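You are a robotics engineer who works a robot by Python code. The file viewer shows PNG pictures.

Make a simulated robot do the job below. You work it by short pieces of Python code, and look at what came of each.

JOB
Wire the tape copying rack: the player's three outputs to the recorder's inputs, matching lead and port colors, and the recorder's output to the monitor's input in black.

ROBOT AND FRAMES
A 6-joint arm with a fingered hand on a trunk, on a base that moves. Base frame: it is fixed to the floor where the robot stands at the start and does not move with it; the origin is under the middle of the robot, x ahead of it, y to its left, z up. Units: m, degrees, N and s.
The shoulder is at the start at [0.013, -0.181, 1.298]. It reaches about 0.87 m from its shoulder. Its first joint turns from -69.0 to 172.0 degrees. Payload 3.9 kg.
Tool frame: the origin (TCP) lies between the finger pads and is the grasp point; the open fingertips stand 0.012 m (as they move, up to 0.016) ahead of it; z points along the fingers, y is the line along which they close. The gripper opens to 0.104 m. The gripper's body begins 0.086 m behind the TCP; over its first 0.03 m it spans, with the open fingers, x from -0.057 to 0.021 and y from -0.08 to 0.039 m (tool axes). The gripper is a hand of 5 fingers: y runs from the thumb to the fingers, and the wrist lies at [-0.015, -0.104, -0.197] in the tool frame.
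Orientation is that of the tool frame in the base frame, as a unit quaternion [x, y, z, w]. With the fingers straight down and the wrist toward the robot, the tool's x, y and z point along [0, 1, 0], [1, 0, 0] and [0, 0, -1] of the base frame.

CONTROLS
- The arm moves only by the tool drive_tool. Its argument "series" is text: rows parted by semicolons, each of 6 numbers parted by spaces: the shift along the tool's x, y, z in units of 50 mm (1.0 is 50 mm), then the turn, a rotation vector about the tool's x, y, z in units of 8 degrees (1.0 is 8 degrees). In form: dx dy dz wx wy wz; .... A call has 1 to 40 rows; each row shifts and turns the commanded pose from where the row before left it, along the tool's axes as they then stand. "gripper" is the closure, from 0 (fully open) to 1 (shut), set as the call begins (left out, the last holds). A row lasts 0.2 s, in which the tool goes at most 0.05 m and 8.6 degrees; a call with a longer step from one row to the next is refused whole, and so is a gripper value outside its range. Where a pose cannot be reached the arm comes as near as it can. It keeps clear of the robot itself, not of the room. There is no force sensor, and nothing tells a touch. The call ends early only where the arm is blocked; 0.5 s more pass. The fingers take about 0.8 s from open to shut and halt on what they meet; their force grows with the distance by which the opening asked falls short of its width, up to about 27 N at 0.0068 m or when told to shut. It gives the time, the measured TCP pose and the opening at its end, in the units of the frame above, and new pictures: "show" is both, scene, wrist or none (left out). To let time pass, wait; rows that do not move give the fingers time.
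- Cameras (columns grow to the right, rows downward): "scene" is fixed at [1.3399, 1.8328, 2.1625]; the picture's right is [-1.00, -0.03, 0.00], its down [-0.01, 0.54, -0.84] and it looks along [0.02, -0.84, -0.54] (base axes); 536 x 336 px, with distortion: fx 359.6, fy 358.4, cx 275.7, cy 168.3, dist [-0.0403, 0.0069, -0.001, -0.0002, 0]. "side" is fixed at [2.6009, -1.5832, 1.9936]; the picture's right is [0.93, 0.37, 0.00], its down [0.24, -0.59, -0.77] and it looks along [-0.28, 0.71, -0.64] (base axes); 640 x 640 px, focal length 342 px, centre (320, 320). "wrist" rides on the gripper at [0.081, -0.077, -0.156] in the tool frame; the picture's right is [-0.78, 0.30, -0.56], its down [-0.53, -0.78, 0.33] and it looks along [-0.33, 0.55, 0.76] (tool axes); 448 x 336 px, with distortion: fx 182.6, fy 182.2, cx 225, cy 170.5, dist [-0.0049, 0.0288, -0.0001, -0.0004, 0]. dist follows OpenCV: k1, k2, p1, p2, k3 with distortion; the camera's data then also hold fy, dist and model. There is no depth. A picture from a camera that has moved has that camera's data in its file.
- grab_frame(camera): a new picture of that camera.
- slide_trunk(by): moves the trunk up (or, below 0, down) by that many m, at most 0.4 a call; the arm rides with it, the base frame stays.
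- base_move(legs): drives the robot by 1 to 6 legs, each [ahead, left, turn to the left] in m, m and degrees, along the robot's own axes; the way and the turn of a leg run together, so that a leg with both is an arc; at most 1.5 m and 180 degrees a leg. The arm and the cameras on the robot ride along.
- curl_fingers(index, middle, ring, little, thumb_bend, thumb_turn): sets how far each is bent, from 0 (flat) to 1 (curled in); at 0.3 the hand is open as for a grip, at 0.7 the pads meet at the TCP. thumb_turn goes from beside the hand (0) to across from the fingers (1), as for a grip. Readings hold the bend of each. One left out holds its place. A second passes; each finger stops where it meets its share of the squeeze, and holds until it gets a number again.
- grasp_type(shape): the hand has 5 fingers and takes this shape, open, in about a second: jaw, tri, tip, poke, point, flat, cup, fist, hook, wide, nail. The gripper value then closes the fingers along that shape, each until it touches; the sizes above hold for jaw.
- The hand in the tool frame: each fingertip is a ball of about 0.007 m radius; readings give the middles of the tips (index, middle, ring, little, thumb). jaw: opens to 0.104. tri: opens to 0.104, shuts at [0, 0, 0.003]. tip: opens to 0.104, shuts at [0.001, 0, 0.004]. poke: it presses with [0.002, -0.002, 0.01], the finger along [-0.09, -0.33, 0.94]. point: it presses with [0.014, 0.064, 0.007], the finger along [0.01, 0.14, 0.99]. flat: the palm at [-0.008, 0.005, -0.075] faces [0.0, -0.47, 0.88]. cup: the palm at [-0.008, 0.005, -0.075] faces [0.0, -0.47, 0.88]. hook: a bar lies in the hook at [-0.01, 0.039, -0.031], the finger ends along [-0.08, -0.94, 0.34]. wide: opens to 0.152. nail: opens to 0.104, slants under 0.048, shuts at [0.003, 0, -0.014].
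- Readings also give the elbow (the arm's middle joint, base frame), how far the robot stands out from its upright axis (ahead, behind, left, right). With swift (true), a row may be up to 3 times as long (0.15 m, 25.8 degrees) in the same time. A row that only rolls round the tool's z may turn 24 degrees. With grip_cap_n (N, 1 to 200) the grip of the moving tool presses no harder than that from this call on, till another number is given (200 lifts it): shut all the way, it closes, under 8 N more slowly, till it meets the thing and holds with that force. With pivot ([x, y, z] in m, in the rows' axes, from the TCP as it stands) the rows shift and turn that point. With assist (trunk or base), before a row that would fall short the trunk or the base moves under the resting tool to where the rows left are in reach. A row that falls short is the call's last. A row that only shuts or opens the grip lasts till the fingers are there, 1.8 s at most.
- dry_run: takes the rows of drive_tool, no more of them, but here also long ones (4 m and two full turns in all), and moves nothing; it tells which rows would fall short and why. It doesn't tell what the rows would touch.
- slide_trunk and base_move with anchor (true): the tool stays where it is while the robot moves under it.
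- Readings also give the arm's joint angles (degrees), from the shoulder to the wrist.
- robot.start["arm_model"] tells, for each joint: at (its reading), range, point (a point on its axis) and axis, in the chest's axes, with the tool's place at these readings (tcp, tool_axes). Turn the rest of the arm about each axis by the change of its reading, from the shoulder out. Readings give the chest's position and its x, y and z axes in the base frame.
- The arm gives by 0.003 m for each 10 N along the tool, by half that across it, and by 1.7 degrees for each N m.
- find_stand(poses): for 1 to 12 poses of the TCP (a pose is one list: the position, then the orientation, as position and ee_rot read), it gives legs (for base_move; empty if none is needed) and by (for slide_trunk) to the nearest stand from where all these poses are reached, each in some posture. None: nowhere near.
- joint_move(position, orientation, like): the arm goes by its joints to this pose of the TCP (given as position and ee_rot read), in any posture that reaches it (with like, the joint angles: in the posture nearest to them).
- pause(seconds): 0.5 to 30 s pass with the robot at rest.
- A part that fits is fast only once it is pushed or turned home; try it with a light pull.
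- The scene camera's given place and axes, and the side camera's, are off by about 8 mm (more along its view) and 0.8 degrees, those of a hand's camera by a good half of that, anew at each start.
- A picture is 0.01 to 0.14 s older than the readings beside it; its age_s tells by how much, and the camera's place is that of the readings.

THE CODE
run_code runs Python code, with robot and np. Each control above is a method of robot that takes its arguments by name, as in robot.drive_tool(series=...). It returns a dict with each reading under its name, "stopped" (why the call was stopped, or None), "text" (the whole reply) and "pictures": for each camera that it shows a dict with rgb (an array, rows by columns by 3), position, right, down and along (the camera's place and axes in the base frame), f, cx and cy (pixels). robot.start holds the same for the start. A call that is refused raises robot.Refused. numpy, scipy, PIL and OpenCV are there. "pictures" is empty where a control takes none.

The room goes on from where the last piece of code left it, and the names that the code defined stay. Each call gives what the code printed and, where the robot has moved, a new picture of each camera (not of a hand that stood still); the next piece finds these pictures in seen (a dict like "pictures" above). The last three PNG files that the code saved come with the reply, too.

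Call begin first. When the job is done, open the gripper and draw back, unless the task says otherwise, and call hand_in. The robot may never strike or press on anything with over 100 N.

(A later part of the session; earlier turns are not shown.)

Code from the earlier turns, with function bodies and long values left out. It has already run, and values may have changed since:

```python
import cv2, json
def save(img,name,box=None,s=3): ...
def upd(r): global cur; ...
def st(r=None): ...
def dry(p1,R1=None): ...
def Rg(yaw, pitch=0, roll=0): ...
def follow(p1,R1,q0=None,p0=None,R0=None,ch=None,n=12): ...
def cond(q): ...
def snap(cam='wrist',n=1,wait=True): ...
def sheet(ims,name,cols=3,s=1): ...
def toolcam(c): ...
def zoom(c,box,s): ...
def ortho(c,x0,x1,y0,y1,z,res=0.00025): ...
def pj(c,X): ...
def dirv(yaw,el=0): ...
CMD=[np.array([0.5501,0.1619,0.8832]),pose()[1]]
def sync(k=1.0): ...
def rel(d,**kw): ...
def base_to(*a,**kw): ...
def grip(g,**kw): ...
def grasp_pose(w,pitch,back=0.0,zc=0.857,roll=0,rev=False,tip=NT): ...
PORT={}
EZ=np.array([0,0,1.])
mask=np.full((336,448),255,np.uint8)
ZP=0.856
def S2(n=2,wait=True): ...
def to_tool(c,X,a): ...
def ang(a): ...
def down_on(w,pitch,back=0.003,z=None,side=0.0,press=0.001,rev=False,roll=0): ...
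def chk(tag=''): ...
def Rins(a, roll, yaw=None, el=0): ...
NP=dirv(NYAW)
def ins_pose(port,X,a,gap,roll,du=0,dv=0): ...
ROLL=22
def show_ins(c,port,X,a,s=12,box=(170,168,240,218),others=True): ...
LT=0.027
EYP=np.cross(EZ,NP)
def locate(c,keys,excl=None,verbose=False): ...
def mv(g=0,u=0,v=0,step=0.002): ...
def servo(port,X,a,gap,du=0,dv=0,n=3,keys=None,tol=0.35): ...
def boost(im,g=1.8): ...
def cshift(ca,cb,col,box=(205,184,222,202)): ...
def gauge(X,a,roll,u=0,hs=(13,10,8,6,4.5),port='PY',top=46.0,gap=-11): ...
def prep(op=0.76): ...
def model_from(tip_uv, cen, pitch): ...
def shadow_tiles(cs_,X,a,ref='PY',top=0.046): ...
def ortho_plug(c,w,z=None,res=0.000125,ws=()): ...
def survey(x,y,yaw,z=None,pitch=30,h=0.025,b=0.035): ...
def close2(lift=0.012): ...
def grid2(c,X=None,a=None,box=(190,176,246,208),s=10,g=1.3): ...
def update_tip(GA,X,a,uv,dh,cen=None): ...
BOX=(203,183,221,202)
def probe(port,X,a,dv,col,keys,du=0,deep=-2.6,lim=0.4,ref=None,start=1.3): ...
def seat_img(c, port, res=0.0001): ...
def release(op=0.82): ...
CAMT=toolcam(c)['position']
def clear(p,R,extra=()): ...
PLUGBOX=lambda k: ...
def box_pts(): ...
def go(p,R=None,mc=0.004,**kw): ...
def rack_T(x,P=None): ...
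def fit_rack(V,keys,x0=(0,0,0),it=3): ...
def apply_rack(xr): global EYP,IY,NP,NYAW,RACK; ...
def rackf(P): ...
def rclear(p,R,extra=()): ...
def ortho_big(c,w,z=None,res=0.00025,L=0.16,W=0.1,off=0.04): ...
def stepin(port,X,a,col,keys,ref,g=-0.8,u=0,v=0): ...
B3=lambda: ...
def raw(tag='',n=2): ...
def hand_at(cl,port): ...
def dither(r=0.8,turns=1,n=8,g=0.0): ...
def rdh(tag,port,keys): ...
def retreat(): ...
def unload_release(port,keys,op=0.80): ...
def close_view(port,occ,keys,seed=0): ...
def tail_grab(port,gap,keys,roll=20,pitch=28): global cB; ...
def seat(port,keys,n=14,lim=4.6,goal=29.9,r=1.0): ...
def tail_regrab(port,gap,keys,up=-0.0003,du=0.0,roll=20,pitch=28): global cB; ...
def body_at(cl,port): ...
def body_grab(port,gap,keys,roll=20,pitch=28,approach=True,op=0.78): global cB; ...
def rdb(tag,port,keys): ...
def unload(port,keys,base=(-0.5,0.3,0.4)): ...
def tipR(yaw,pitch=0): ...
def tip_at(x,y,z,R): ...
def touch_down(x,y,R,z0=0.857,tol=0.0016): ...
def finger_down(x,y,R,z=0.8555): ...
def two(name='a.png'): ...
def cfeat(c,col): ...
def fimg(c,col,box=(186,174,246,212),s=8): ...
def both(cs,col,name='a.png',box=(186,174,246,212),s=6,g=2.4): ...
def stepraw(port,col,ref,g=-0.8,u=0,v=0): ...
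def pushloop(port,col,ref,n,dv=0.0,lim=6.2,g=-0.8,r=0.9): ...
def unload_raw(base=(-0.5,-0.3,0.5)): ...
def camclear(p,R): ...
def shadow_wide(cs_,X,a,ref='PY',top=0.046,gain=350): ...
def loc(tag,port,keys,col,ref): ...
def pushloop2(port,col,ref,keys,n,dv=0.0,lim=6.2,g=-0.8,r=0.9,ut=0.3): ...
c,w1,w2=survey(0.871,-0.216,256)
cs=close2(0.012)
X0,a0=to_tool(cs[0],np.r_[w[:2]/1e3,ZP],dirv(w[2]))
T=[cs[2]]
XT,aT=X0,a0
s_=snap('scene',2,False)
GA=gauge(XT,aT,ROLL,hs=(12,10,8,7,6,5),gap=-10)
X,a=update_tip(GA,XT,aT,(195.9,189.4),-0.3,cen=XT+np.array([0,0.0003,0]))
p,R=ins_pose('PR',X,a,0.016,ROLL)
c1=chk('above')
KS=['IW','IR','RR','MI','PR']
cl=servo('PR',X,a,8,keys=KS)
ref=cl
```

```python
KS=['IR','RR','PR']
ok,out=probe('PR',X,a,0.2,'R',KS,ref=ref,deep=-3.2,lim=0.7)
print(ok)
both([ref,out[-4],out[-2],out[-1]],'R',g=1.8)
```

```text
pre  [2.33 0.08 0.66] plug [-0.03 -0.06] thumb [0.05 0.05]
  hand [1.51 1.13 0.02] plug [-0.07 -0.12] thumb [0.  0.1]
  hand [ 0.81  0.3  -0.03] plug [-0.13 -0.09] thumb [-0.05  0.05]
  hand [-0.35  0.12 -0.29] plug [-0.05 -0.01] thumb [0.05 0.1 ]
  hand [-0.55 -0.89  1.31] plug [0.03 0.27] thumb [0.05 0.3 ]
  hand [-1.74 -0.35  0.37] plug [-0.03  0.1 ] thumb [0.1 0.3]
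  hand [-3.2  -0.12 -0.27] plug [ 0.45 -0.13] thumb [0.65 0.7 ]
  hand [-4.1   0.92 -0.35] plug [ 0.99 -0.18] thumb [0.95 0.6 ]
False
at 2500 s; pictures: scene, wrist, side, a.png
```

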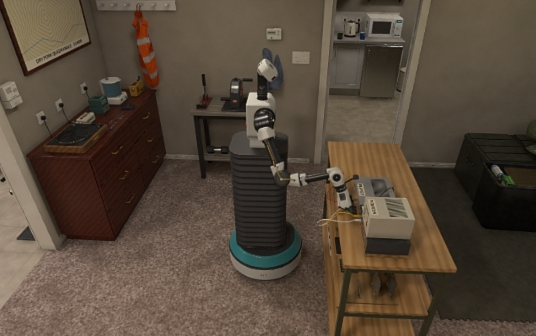

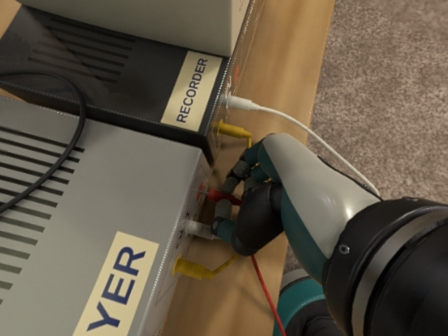

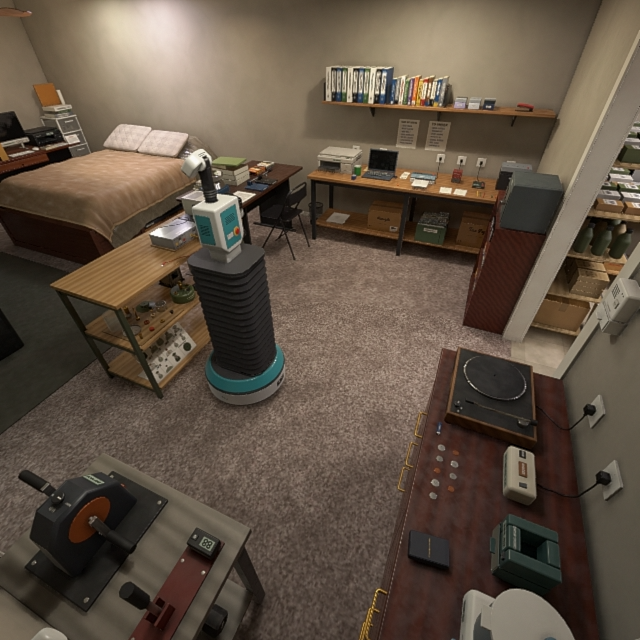

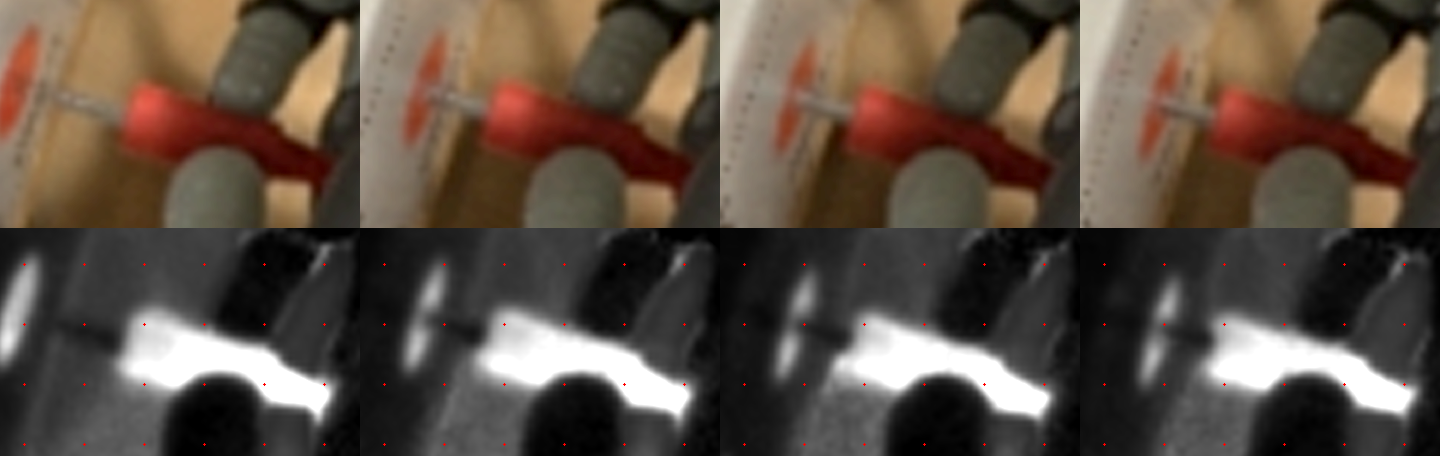

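```python
KS=['RR','IR']
o3=pushloop('PR','R',ref,2,dv=0.15,r=0.9)
grip(1.0,grip_cap_n=12);upd(robot.pause(seconds=0.5))
o3+=pushloop('PR','R',ref,2,dv=0.15,r=0.9)
both(o3,'R',g=1.8)
```

```text
hand [-5.   1.3 -1.1] cmd-hand [ 0.1 -0.7  0.4] plug [ 0.55 -0.1 ] thumb [0.85 0.3 ] 0.0047
  hand [-6.   0.5 -1.6] cmd-hand [0.3 0.  1.1] plug [0.51 0.04] thumb [0.95 0.35] 0.0047
  hand [-6.7  1.9 -0.9] cmd-hand [ 0.2 -1.2  0.5] plug [0.73 0.  ] thumb [1.3 0.1] 0.0045
  hand [-8.6  1.7 -0.1] cmd-hand [ 1.3 -1.1 -0.2] plug [1.41 0.36] thumb [1.65 0.  ] 0.0045
at 2519 s; pictures: scene, wrist, side, a.png
```

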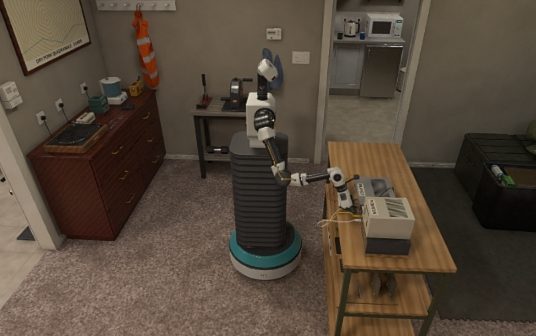

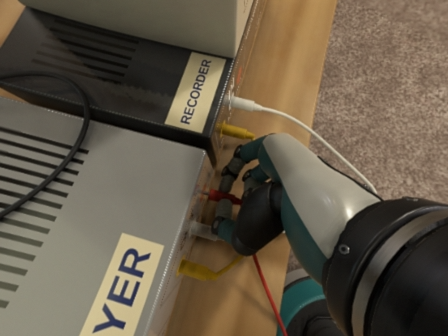

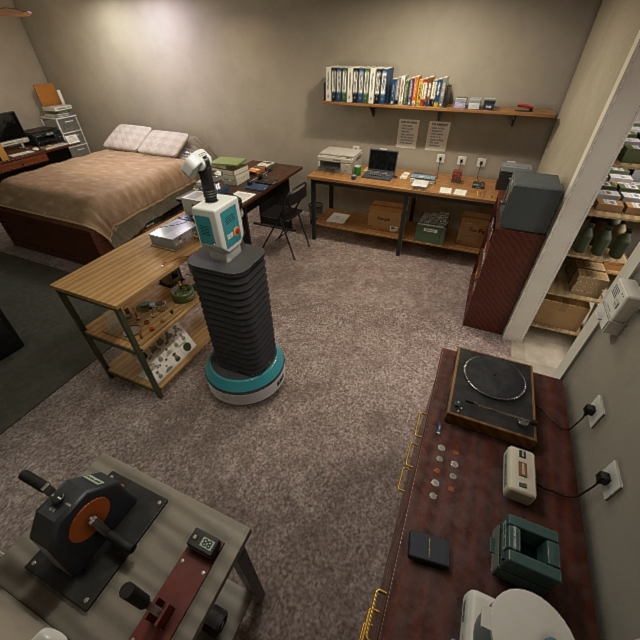

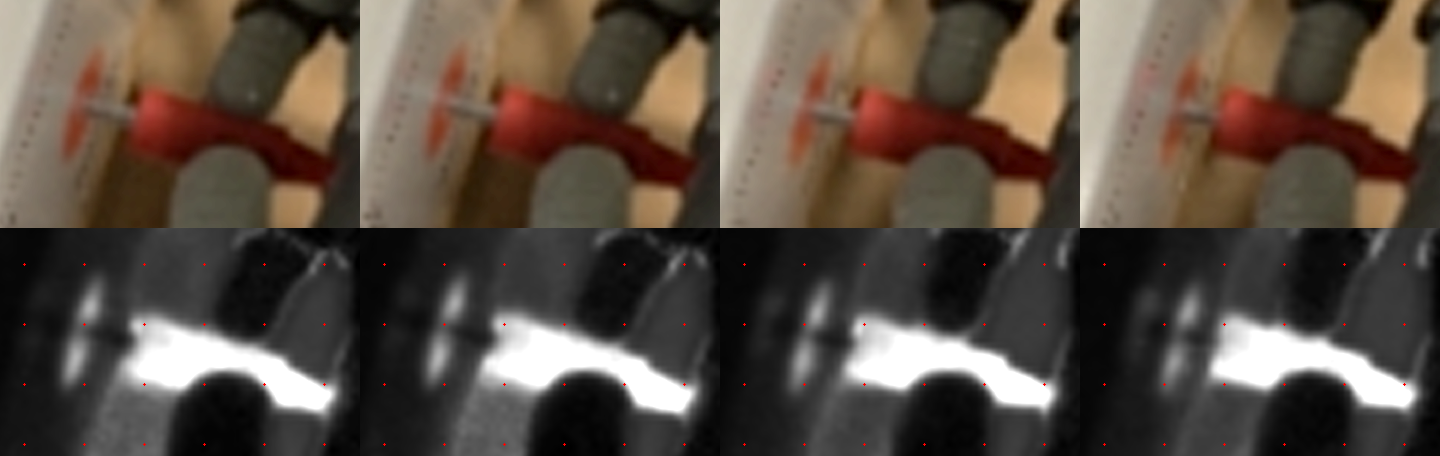

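```python
mv(0,-0.9,0)
grip(1.0,grip_cap_n=22);upd(robot.pause(seconds=0.5))
o4=pushloop('PR','R',ref,5,dv=0.3,lim=4.8)
both([o4[0],o4[1],o4[-2],o4[-1]],'R',g=1.8)
```

```text
hand [-10.3  -1.   -0.9] cmd-hand [2.2 0.8 0.9] plug [3.02 0.88] thumb [2.75 0.9 ] 0.0035
  hand [-10.9  -0.1  -0.5] cmd-hand [ 2.  -0.2  0.8] plug [3.58 0.58] thumb [3.65 0.85] 0.0032
  hand [-10.6   0.2  -0.7] cmd-hand [ 0.8 -0.4  1.3] plug [3.82 0.49] thumb [3.8 1. ] 0.0029
  hand [-11.    0.   -1.1] cmd-hand [ 0.5 -0.2  2. ] plug [4.06 0.35] thumb [4.   1.05] 0.0029
  hand [-11.3  -0.4  -0.9] cmd-hand [-0.   0.1  2.1] plug [4.04 0.45] thumb [4.   1.15] 0.0034
at 2543 s; pictures: scene, wrist, side, a.png
```

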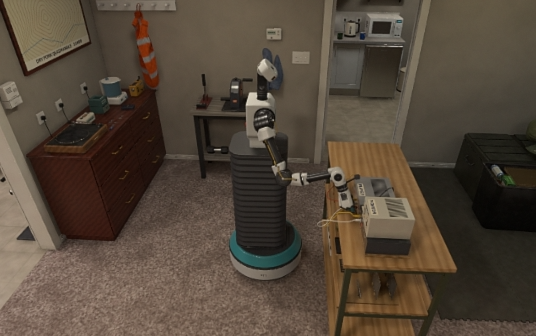

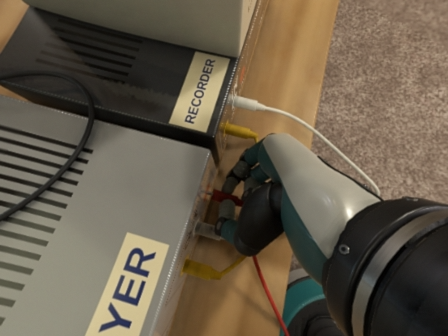

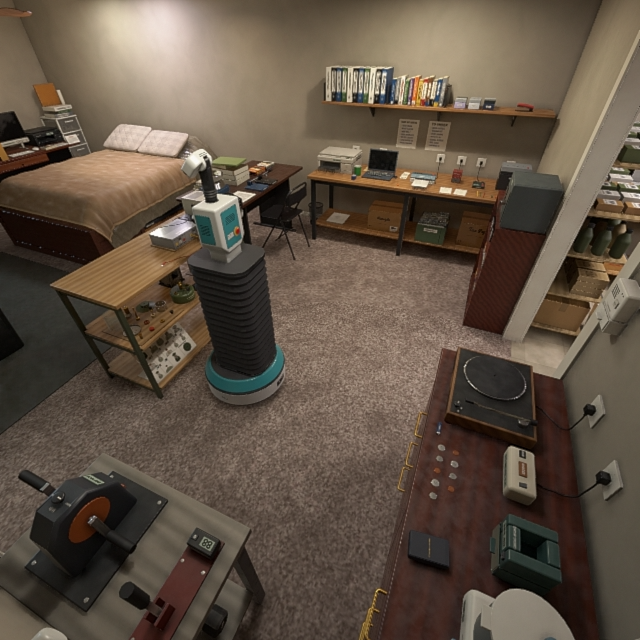

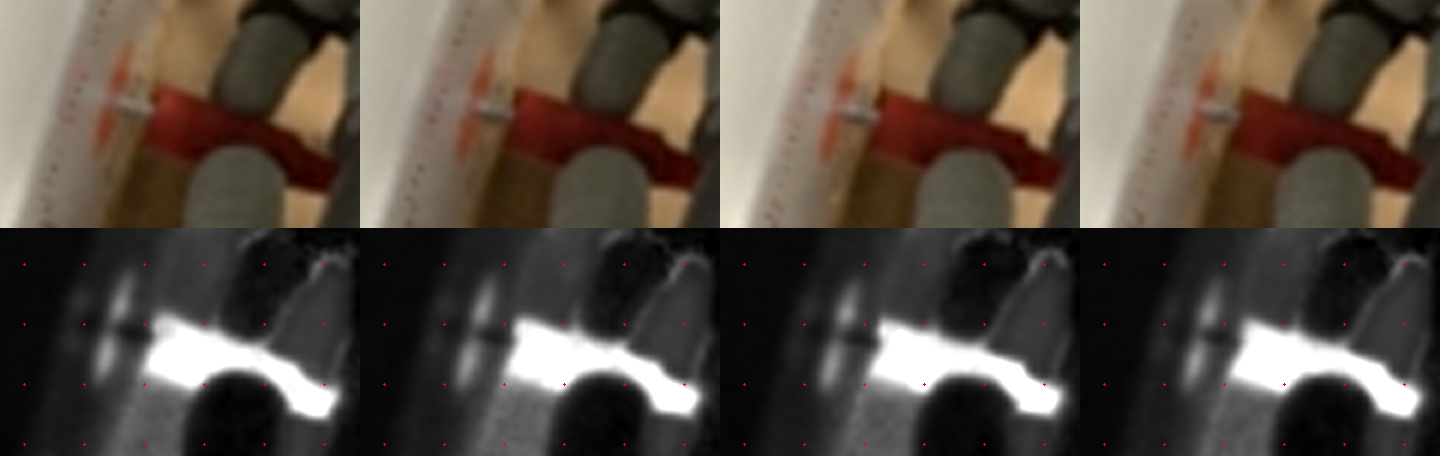

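```python
o5=pushloop('PR','R',ref,3,dv=0.1,lim=4.8)
o5+=pushloop('PR','R',ref,4,dv=0.15,lim=4.8)
both([o5[0],o5[3],o5[-2],o5[-1]],'R',g=1.8)
```

```text
hand [-11.4  -0.2  -0.8] cmd-hand [-0.7  0.   2.1] plug [4.04 0.45] thumb [4.   1.15] 0.0039
  hand [-12.3   1.   -0.7] cmd-hand [-0.6 -1.2  2. ] plug [4.05 0.4 ] thumb [4.   1.25] 0.0039
  hand [-11.9   0.3  -0.7] cmd-hand [-1.8 -0.6  2.1] plug [4.05 0.4 ] thumb [3.7  1.25] 0.0039
  hand [-12.2   0.1  -1.2] cmd-hand [-2.4 -0.3  2.7] plug [4.02 0.5 ] thumb [3.7  1.15] 0.0042
  hand [-14.1   0.5  -0.8] cmd-hand [-1.3 -0.7  2.6] plug [4.04 0.45] thumb [3.85 1.2 ] 0.0044
  hand [-14.3  -0.4  -0.2] cmd-hand [-1.9  0.2  2.1] plug [4.05 0.4 ] thumb [4.  1.2] 0.0045
  hand [-14.3  -0.6  -0.1] cmd-hand [-2.6  0.3  2.2] plug [4.05 0.4 ] thumb [4.  1.3] 0.0038
at 2574 s; pictures: scene, wrist, side, a.png
```

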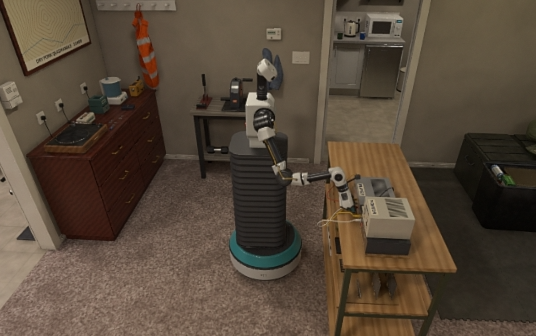

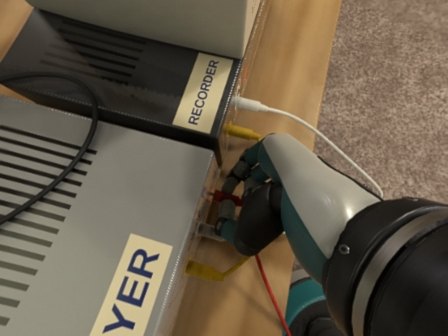

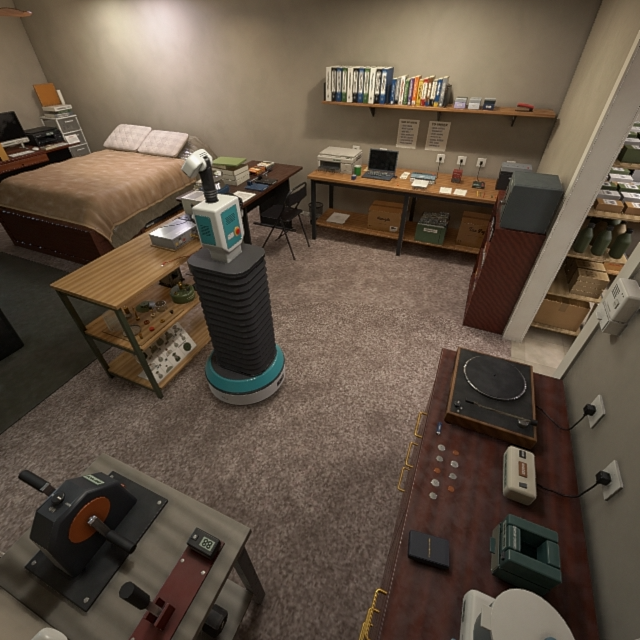

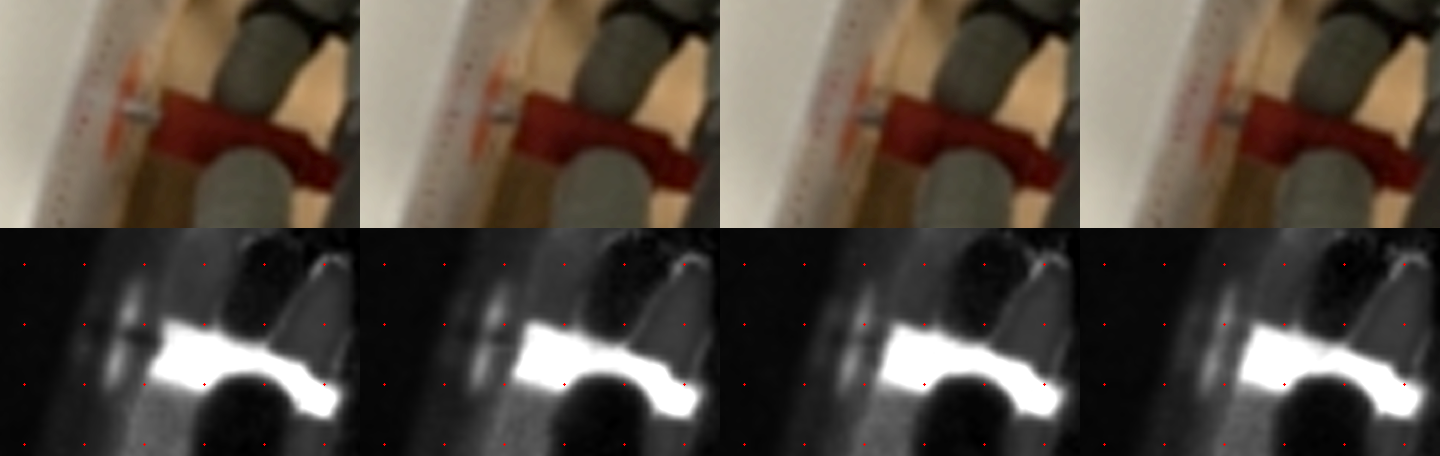

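```python
o6=pushloop('PR','R',ref,7,dv=0.1,lim=5.0,r=1.1)
both([o6[0],o6[len(o6)//2],o6[-2],o6[-1]],'R',g=1.8)
```

```text
hand [-16.   -0.1  -0. ] cmd-hand [-1.7 -0.2  2.3] plug [4.04 0.45] thumb [4.   1.35] 0.0039
  hand [-16.6   0.2  -0.1] cmd-hand [-1.9 -0.6  2.5] plug [4.01 0.54] thumb [3.9 1.2] 0.0039
  hand [-18.   -0.3  -0.3] cmd-hand [-1.4 -0.   2.7] plug [3.99 0.59] thumb [3.8  1.25] 0.0039
  hand [-19.2   0.4  -0.5] cmd-hand [-0.9 -0.8  3. ] plug [3.98 0.64] thumb [3.6  1.15] 0.0039
  hand [-19.5   0.5  -0.4] cmd-hand [-1.4 -0.9  3. ] plug [3.98 0.64] thumb [3.55 1.2 ] 0.0037
  hand [-19.9   0.5  -0. ] cmd-hand [-1.8 -0.9  2.8] plug [3.99 0.59] thumb [3.6 1.2] 0.0039
  hand [-20.2   0.7   0.5] cmd-hand [-2.3 -1.1  2.3] plug [4.01 0.54] thumb [3.65 1.2 ] 0.0039
at 2605 s; pictures: scene, wrist, side, a.png
```

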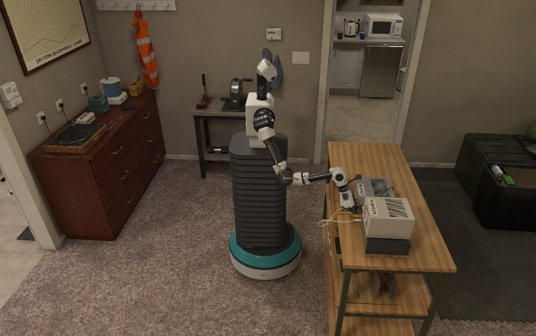

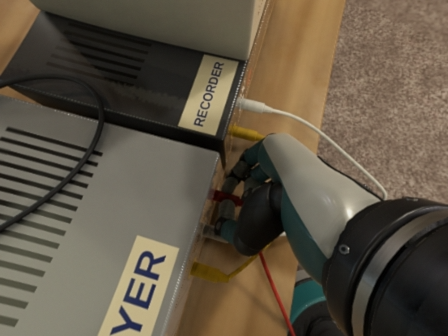

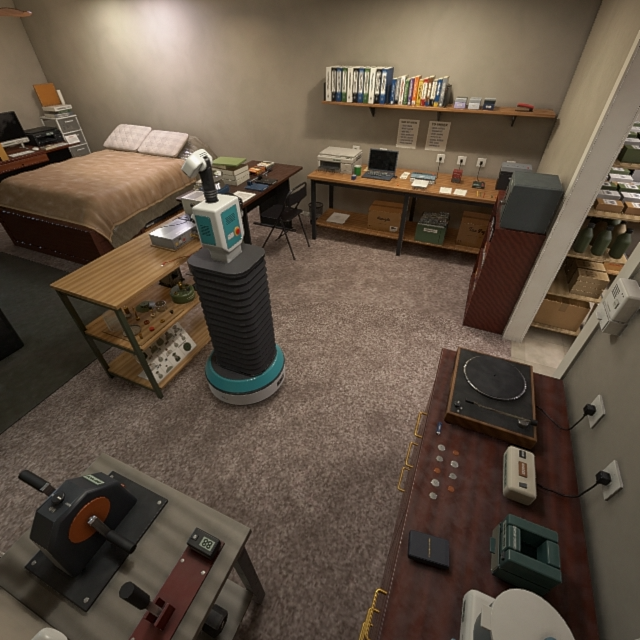

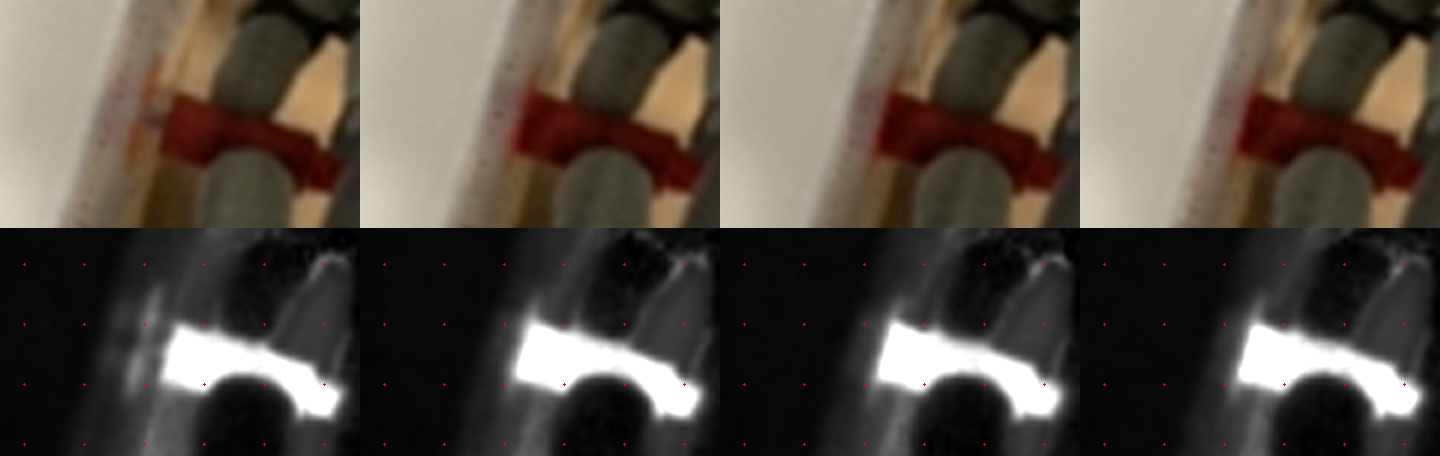

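```python
o7=pushloop('PR','R',ref,3,dv=0.0,lim=3.3,r=0.7)
unload_raw(base=(0.3,-0.5,0.5))
release(0.80);upd(robot.pause(seconds=0.5));c1=S2(2)
retreat();prep(0.8)
def closeup2(port,occ,gmin=0.009,gmax=0.016,n=5000,seed=1):
    rng=np.random.default_rng(seed);tc=toolcam(c);best=[];extra=[PLUGBOX(k) for k in occ]
    for i in range(n):
        R=Rg(rng.uniform(140,215),rng.uniform(0,75),rng.uniform(-60,30))
        cam=PORT[port]+NP*rng.uniform(gmin,gmax)+EYP*rng.uniform(-0.09,0.02)+EZ*rng.uniform(0.05,0.16);p=cam-R@CAMT
        u,v=pj(tc,R.T@(PORT[port]+NP*0.008-p))[0];dep=(R.T@(PORT[port]-p)-CAMT)@tc['along']
        if dep<0.02 or not(40<u<400 and 35<v<285) or mask[int(v),int(u)]==0 or mask[int(v),min(int(u)+30,447)]==0: continue
        if clear(p,R,extra)<0.012 or rclear(p,R)<0.008: continue
        best.append((dep,p,R,u,v))
    best.sort(key=lambda b:b[0])
    for b in best[:60]:
        q,m=follow(b[1],b[2],n=8)
        if q is not None and m>6 and cond(q)>0.045 and 'short' not in dry(b[1],b[2])['text']: return b
def close_view(port,occ,keys,**kw):
    b=closeup2(port,occ,**kw);print(round(b[0],3),np.round(b[3:]),round(rclear(b[1],b[2]),3))
    go(b[1]+[0.01,0,0.03],b[2],step=0.01,astep=3);go(b[1],b[2],step=0.008)
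    c=S2(4)
    try: cl=locate(c,keys)
    except Exception: cl=c
    u,v=pj(cl,PORT[port]+NP*0.012)[0]
    return cl,[cv2.resize(i,(560,320)) for i in (seat_img(cl,port),boost(zoom(c,(u-40,v-22.86,u+40,v+22.86),7),1.5)[:320,:560])]
cl,ims=close_view('PR',['RY','PY','PW','RW','PR'],['RR','MI'])
sheet(ims,'a.png',2,1.3)
```

```text
hand [-20.6   1.1   0.6] cmd-hand [-2.7 -1.4  2.3] plug [4.01 0.54] thumb [3.8 1.2] 0.004
  hand [-22.9   0.    0.3] cmd-hand [-1.2 -0.4  2.7] plug [4.01 0.54] thumb [3.65 1.3 ] 0.0042
  hand [-23.    0.    0.3] cmd-hand [-1.9 -0.4  2.6] plug [3.99 0.59] thumb [3.65 1.4 ] 0.0042
!! pose error [-0.0053 -0.003  -0.0036]
!! pose error [-0.0055 -0.0021 -0.0038]
0.07 [ 53. 262.] 0.025
!! pose error [-0.0041 -0.0011 -0.0052]
!! pose error [-0.0045 -0.0012 -0.0027]
at 2633 s; pictures: scene, wrist, side, a.png
```

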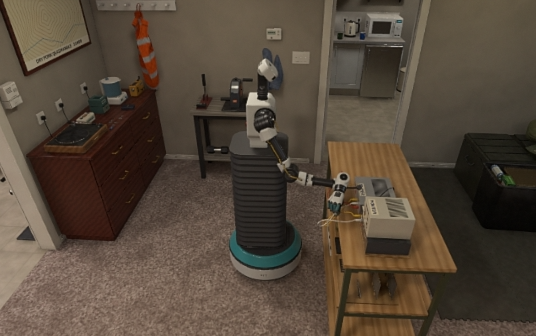

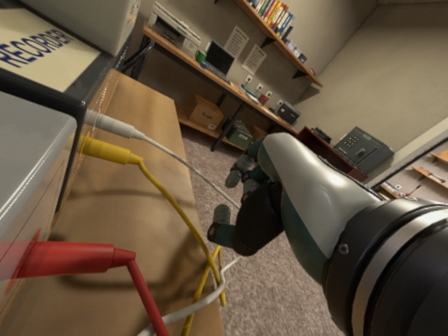

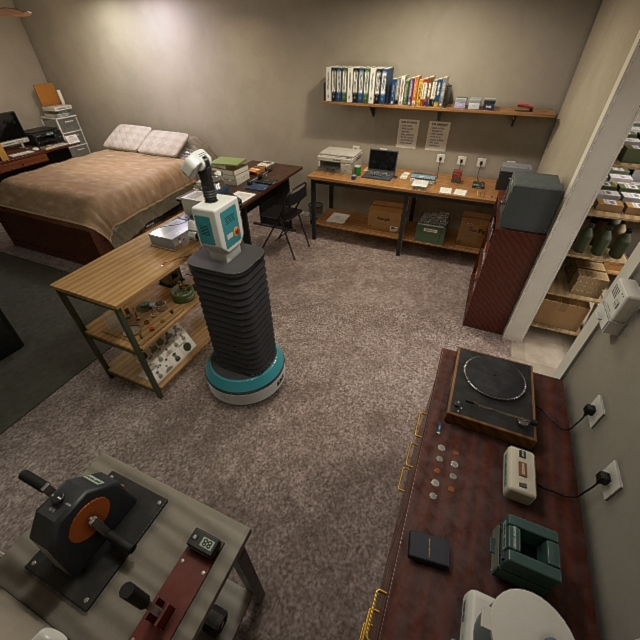

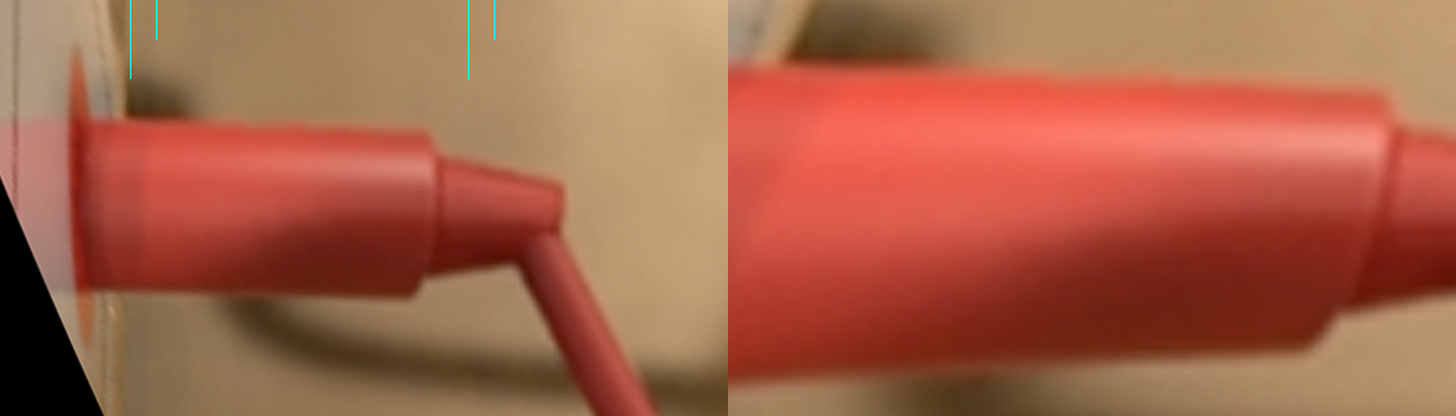

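```python
sync()
go(CMD[0]+[0.02,0,0.07],step=0.012)
V=[]
for p,R in ((np.array([1.04,0.31,0.99]),Rg(180,42,0)),(np.array([1.04,0.25,0.98]),Rg(170,48,0)),(np.array([1.03,0.18,0.98]),Rg(190,38,0))):
    try:
        go(p,R,step=0.015,astep=4);V.append(S2(3))
    except Exception as e: print(e)
go(np.array([1.0,0.16,1.0]),Rg(205,28,0),step=0.015,astep=4)
base_to(1.48,-0.36,180);V.append(S2(3))
xr=fit_rack(V,['IY','IW','IR','RR','MI'],(-3,0,0),it=3)
go(np.array([1.0,0.02,1.0]),Rg(225,22,0),step=0.015,astep=4)
base_to(1.46,-0.5,180)
c=S2(2)
im=ortho(c,0.7,1.1,-0.4,0.15,0.854,res=0.0006);save(boost(im,1.2),'b.png',None,1)
```

```text
path fails at 1.00
base [1.4775, -0.3618, 179.9] tcp [1.0098, 0.0136, 1.001]
[-2.54  0.27 -0.3 ] 12 0.05730592801027967 [[-0.1, 0.3, 0.1, 0.7, 0.3, -0.1], [-0.5, -0.1, -0.0, -0.5, 0.3, -0.0], [0.7, -0.1, -0.6, -0.6, -2.9, -0.4]]
[-2.53  0.26 -0.3 ] 12 0.05425609912322216 [[-0.1, 0.3, 0.1, 0.7, 0.3, -0.1], [-0.5, -0.1, -0.0, -0.6, 0.3, -0.1], [0.7, -0.1, -0.7, -0.6, -2.9, -0.4]]
[-2.53  0.26 -0.3 ] 12 0.05402792088405306 [[-0.1, 0.3, 0.1, 0.7, 0.3, -0.1], [-0.5, -0.1, -0.0, -0.6, 0.3, -0.1], [0.7, -0.1, -0.7, -0.6, -2.9, -0.4]]
base [1.4642, -0.4977, 179.7] tcp [0.9812, -0.1216, 1.0004]
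at 2650 s; pictures: scene, wrist, side, b.png
```

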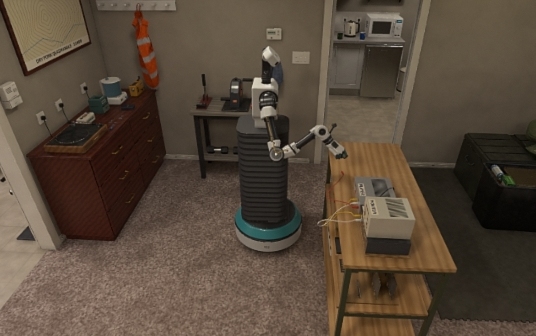

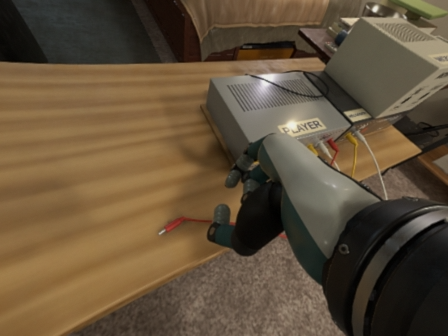

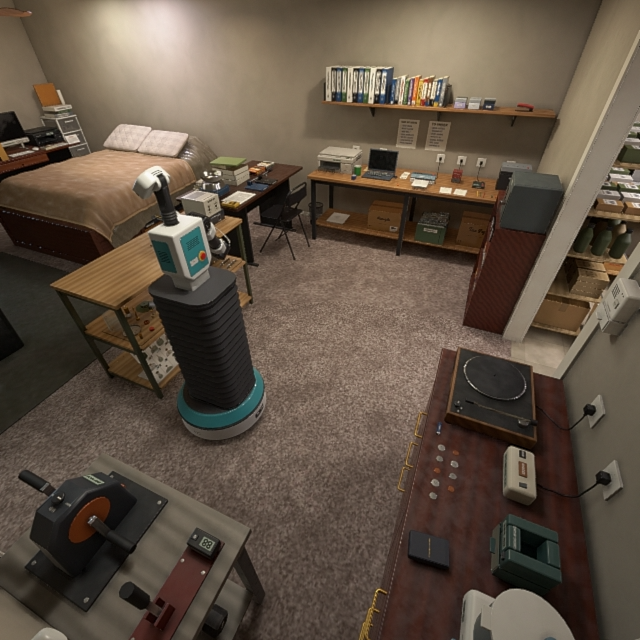

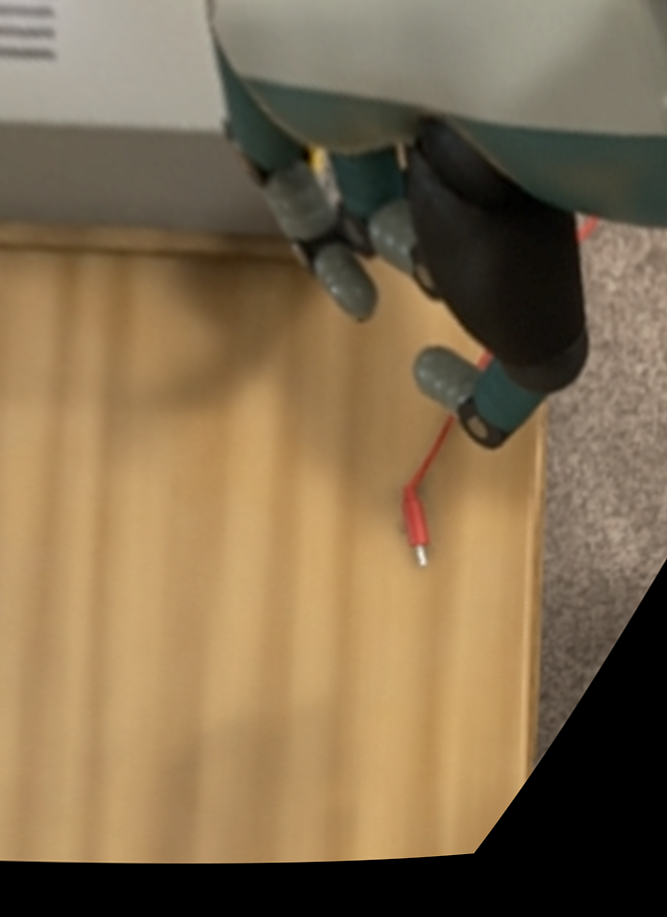

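```python
apply_rack(xr)
print(rclear(*grasp_pose(np.array([949,-163,281.]),30,back=0.007)))
base_to(1.47,-0.45,180)
c,w1,w2=survey(0.949,-0.163,278,b=0.025,h=0.035)
sheet([ortho_plug(c,w1,ws=(w2,))],'a.png',1,1.5);st()
```

```text
-2.675365111571647 {'PY': [0.9148, 0.1789, 0.896], 'PW': [0.9167, 0.2149, 0.896], 'PR': [0.9183, 0.2506, 0.8962], 'RY': [0.9216, 0.3246, 0.8958], 'RW': [0.9234, 0.3606, 0.896], 'RR': [0.9254, 0.3963, 0.8963], 'MI': [0.9259, 0.4176, 0.992], 'MO': [0.9298, 0.4972, 0.9922], 'RO': [0.9301, 0.5073, 0.896], 'IY': [0.9079, 0.0312, 0.896], 'IW': [0.9096, 0.0669, 0.896], 'IR': [0.9113, 0.1029, 0.896]}
0.052562800020246866
base [1.4716, -0.4497, 179.4] tcp [0.9878, -0.0716, 0.9994]
chroma [ 949.9068 -163.7126  280.0575] shade [ 949.7757 -163.4761  279.6269]
t 2655.1 p [ 0.9459 -0.1435  0.8777] x [ 0.121 -0.858  0.498] z [ 0.067 -0.494 -0.867] w 0.021 q [19.2, 30.8, 0.0, 87.6, 61.4, -71.7, 0.0]
at 2655 s; pictures: scene, wrist, side, a.png
```

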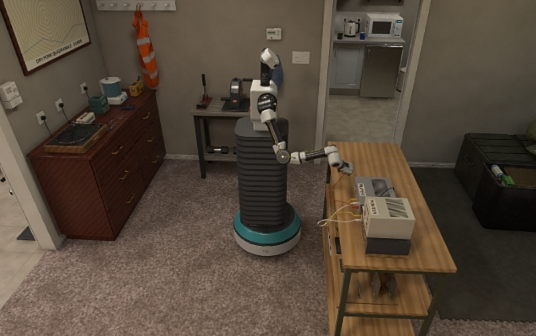

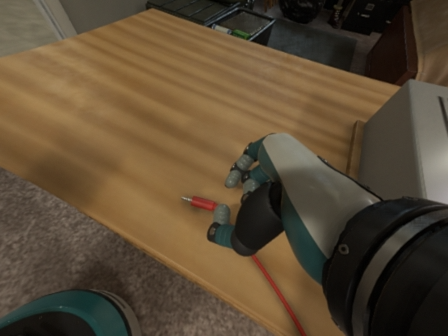

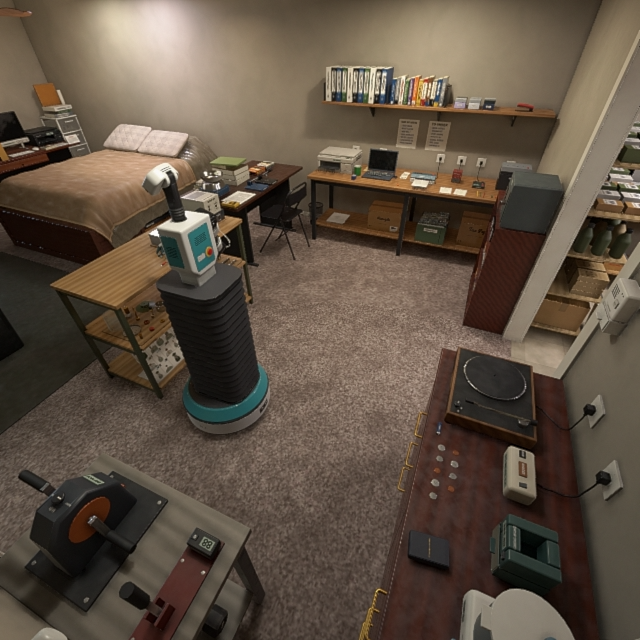

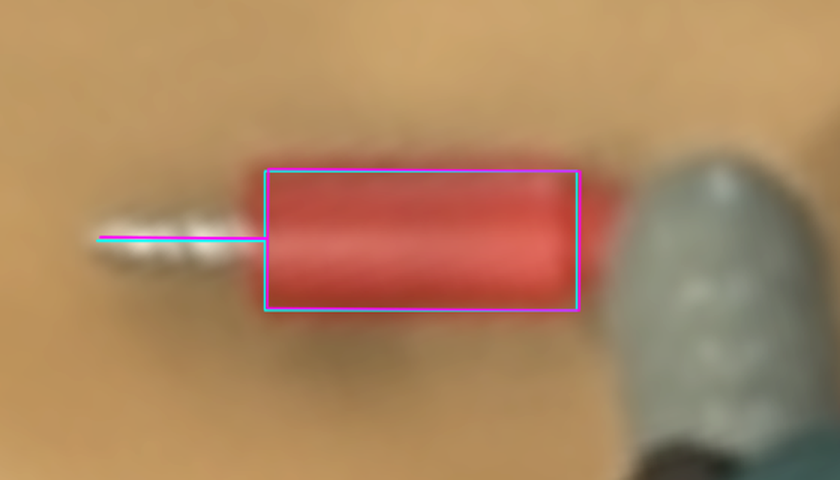

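```python
w=(w1+w2)/2
c0,dz=down_on(w,31,back=0.006,side=0.0002)
cs=close2(0.012)
X0,a0=to_tool(cs[0],np.r_[w[:2]/1e3,ZP],dirv(w[2]));print(X0*1e3,ang(a0))
sheet([grid2(cs[0],X0,a0),grid2(cs[2],X0,a0)],'b.png',2,1.3)
```

```text
down, err 0.0008
pitch 31 tip z above axis 0.0027
width 0.0079 0.0076 [0.0033, 0.0103, -0.014] [0.0027, -0.0128, -0.0155]
[ 7.2812 -1.2057 -8.6425] (np.float64(31.13), np.float64(-0.26))
at 2665 s; pictures: scene, wrist, side, b.png
```

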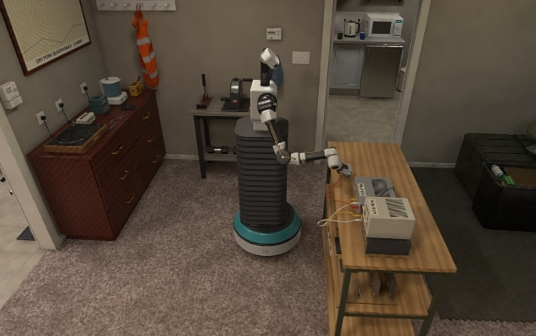

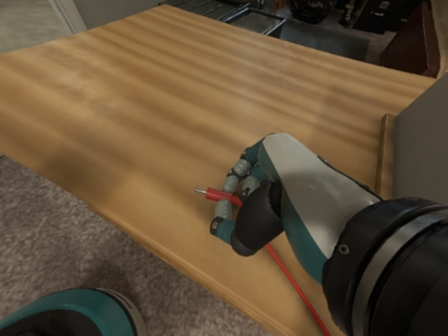

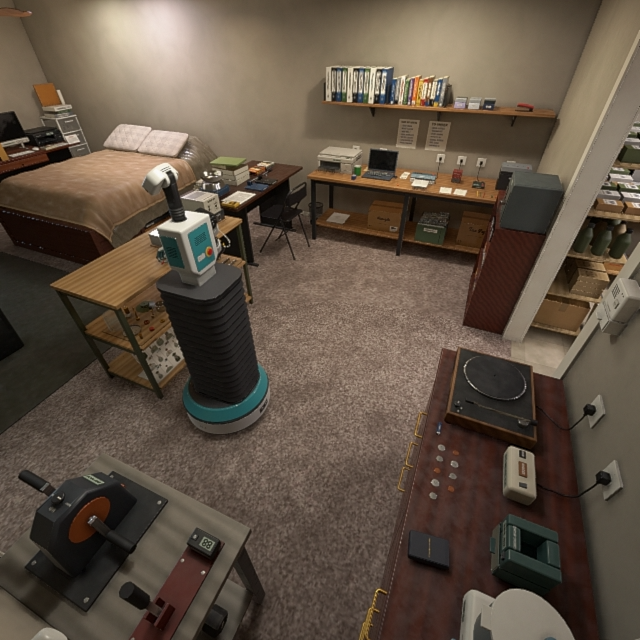

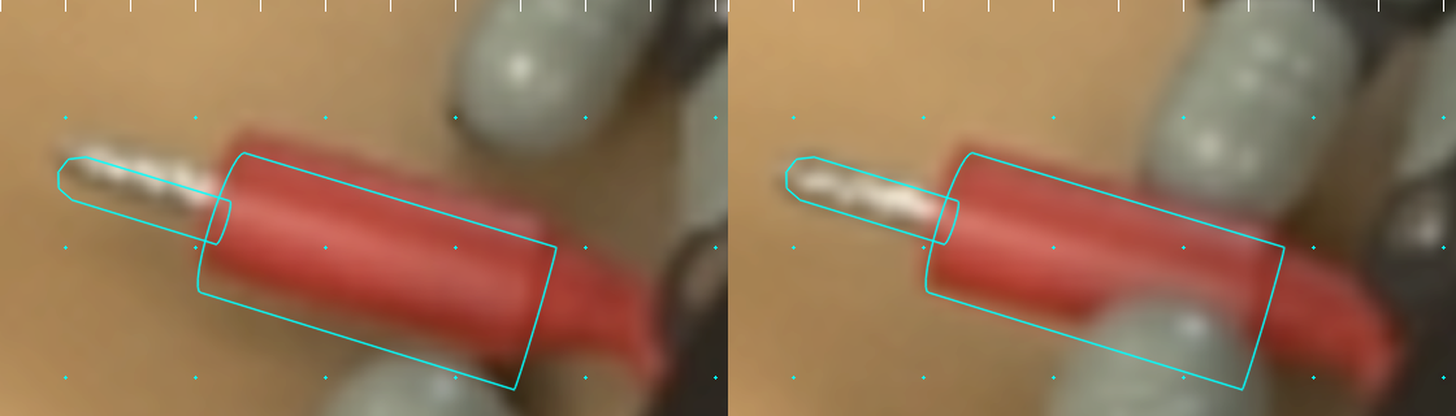

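```python
T=[cs[2]]
XT,aT=model_from((194.4,189.3),X0+np.array([0,0.0007,-0.0003]),31);print(XT*1e3,ang(aT))
grip(1.0,grip_cap_n=7);upd(robot.pause(seconds=1));c1=chk('7N')
go(CMD[0]+[0.0,0.01,0.08],step=0.008);c1=chk('up');print(cshift(T[0],c1,'R',BOX))
R=Rins(aT,ROLL)
go(np.array([0.945,-0.08,0.99]),Rg(225,30,8),step=0.008,astep=2.5);c1=chk('turn');print(cshift(T[0],c1,'R',BOX))
go(np.array([0.945,0.005,0.985]),R,step=0.008,astep=2.5);c1=chk('turn');print(cshift(T[0],c1,'R',BOX))
base_to(1.47,-0.28,180);chk('base')
GA=gauge(XT,aT,ROLL,hs=(12,10,8,7,6,5),gap=-10)
sheet(shadow_tiles(GA,XT,aT),'a.png',6,1.5)
sheet([grid2(x,XT,aT) for x in (T[0],T[-2],GA[0],GA[-1])],'b.png',2)
```

```text
len 27.083148923129382 (np.float64(31.0), np.float64(-2.33))
[ 7.3524 -0.5091 -8.8997] (np.float64(31.0), np.float64(-2.33))
7N 2666.3 0.0076
up 2669.5 0.0076
[0.034 0.062]
turn 2675.0 0.0075
[-0.152  0.164]
turn 2680.2 0.0075
[-0.394  0.458]
base [1.468, -0.2772, 179.7] tcp [0.9451, 0.1797, 0.9861]
base 2683.7 0.0075
at 2692 s; pictures: scene, wrist, side, a.png, b.png
```

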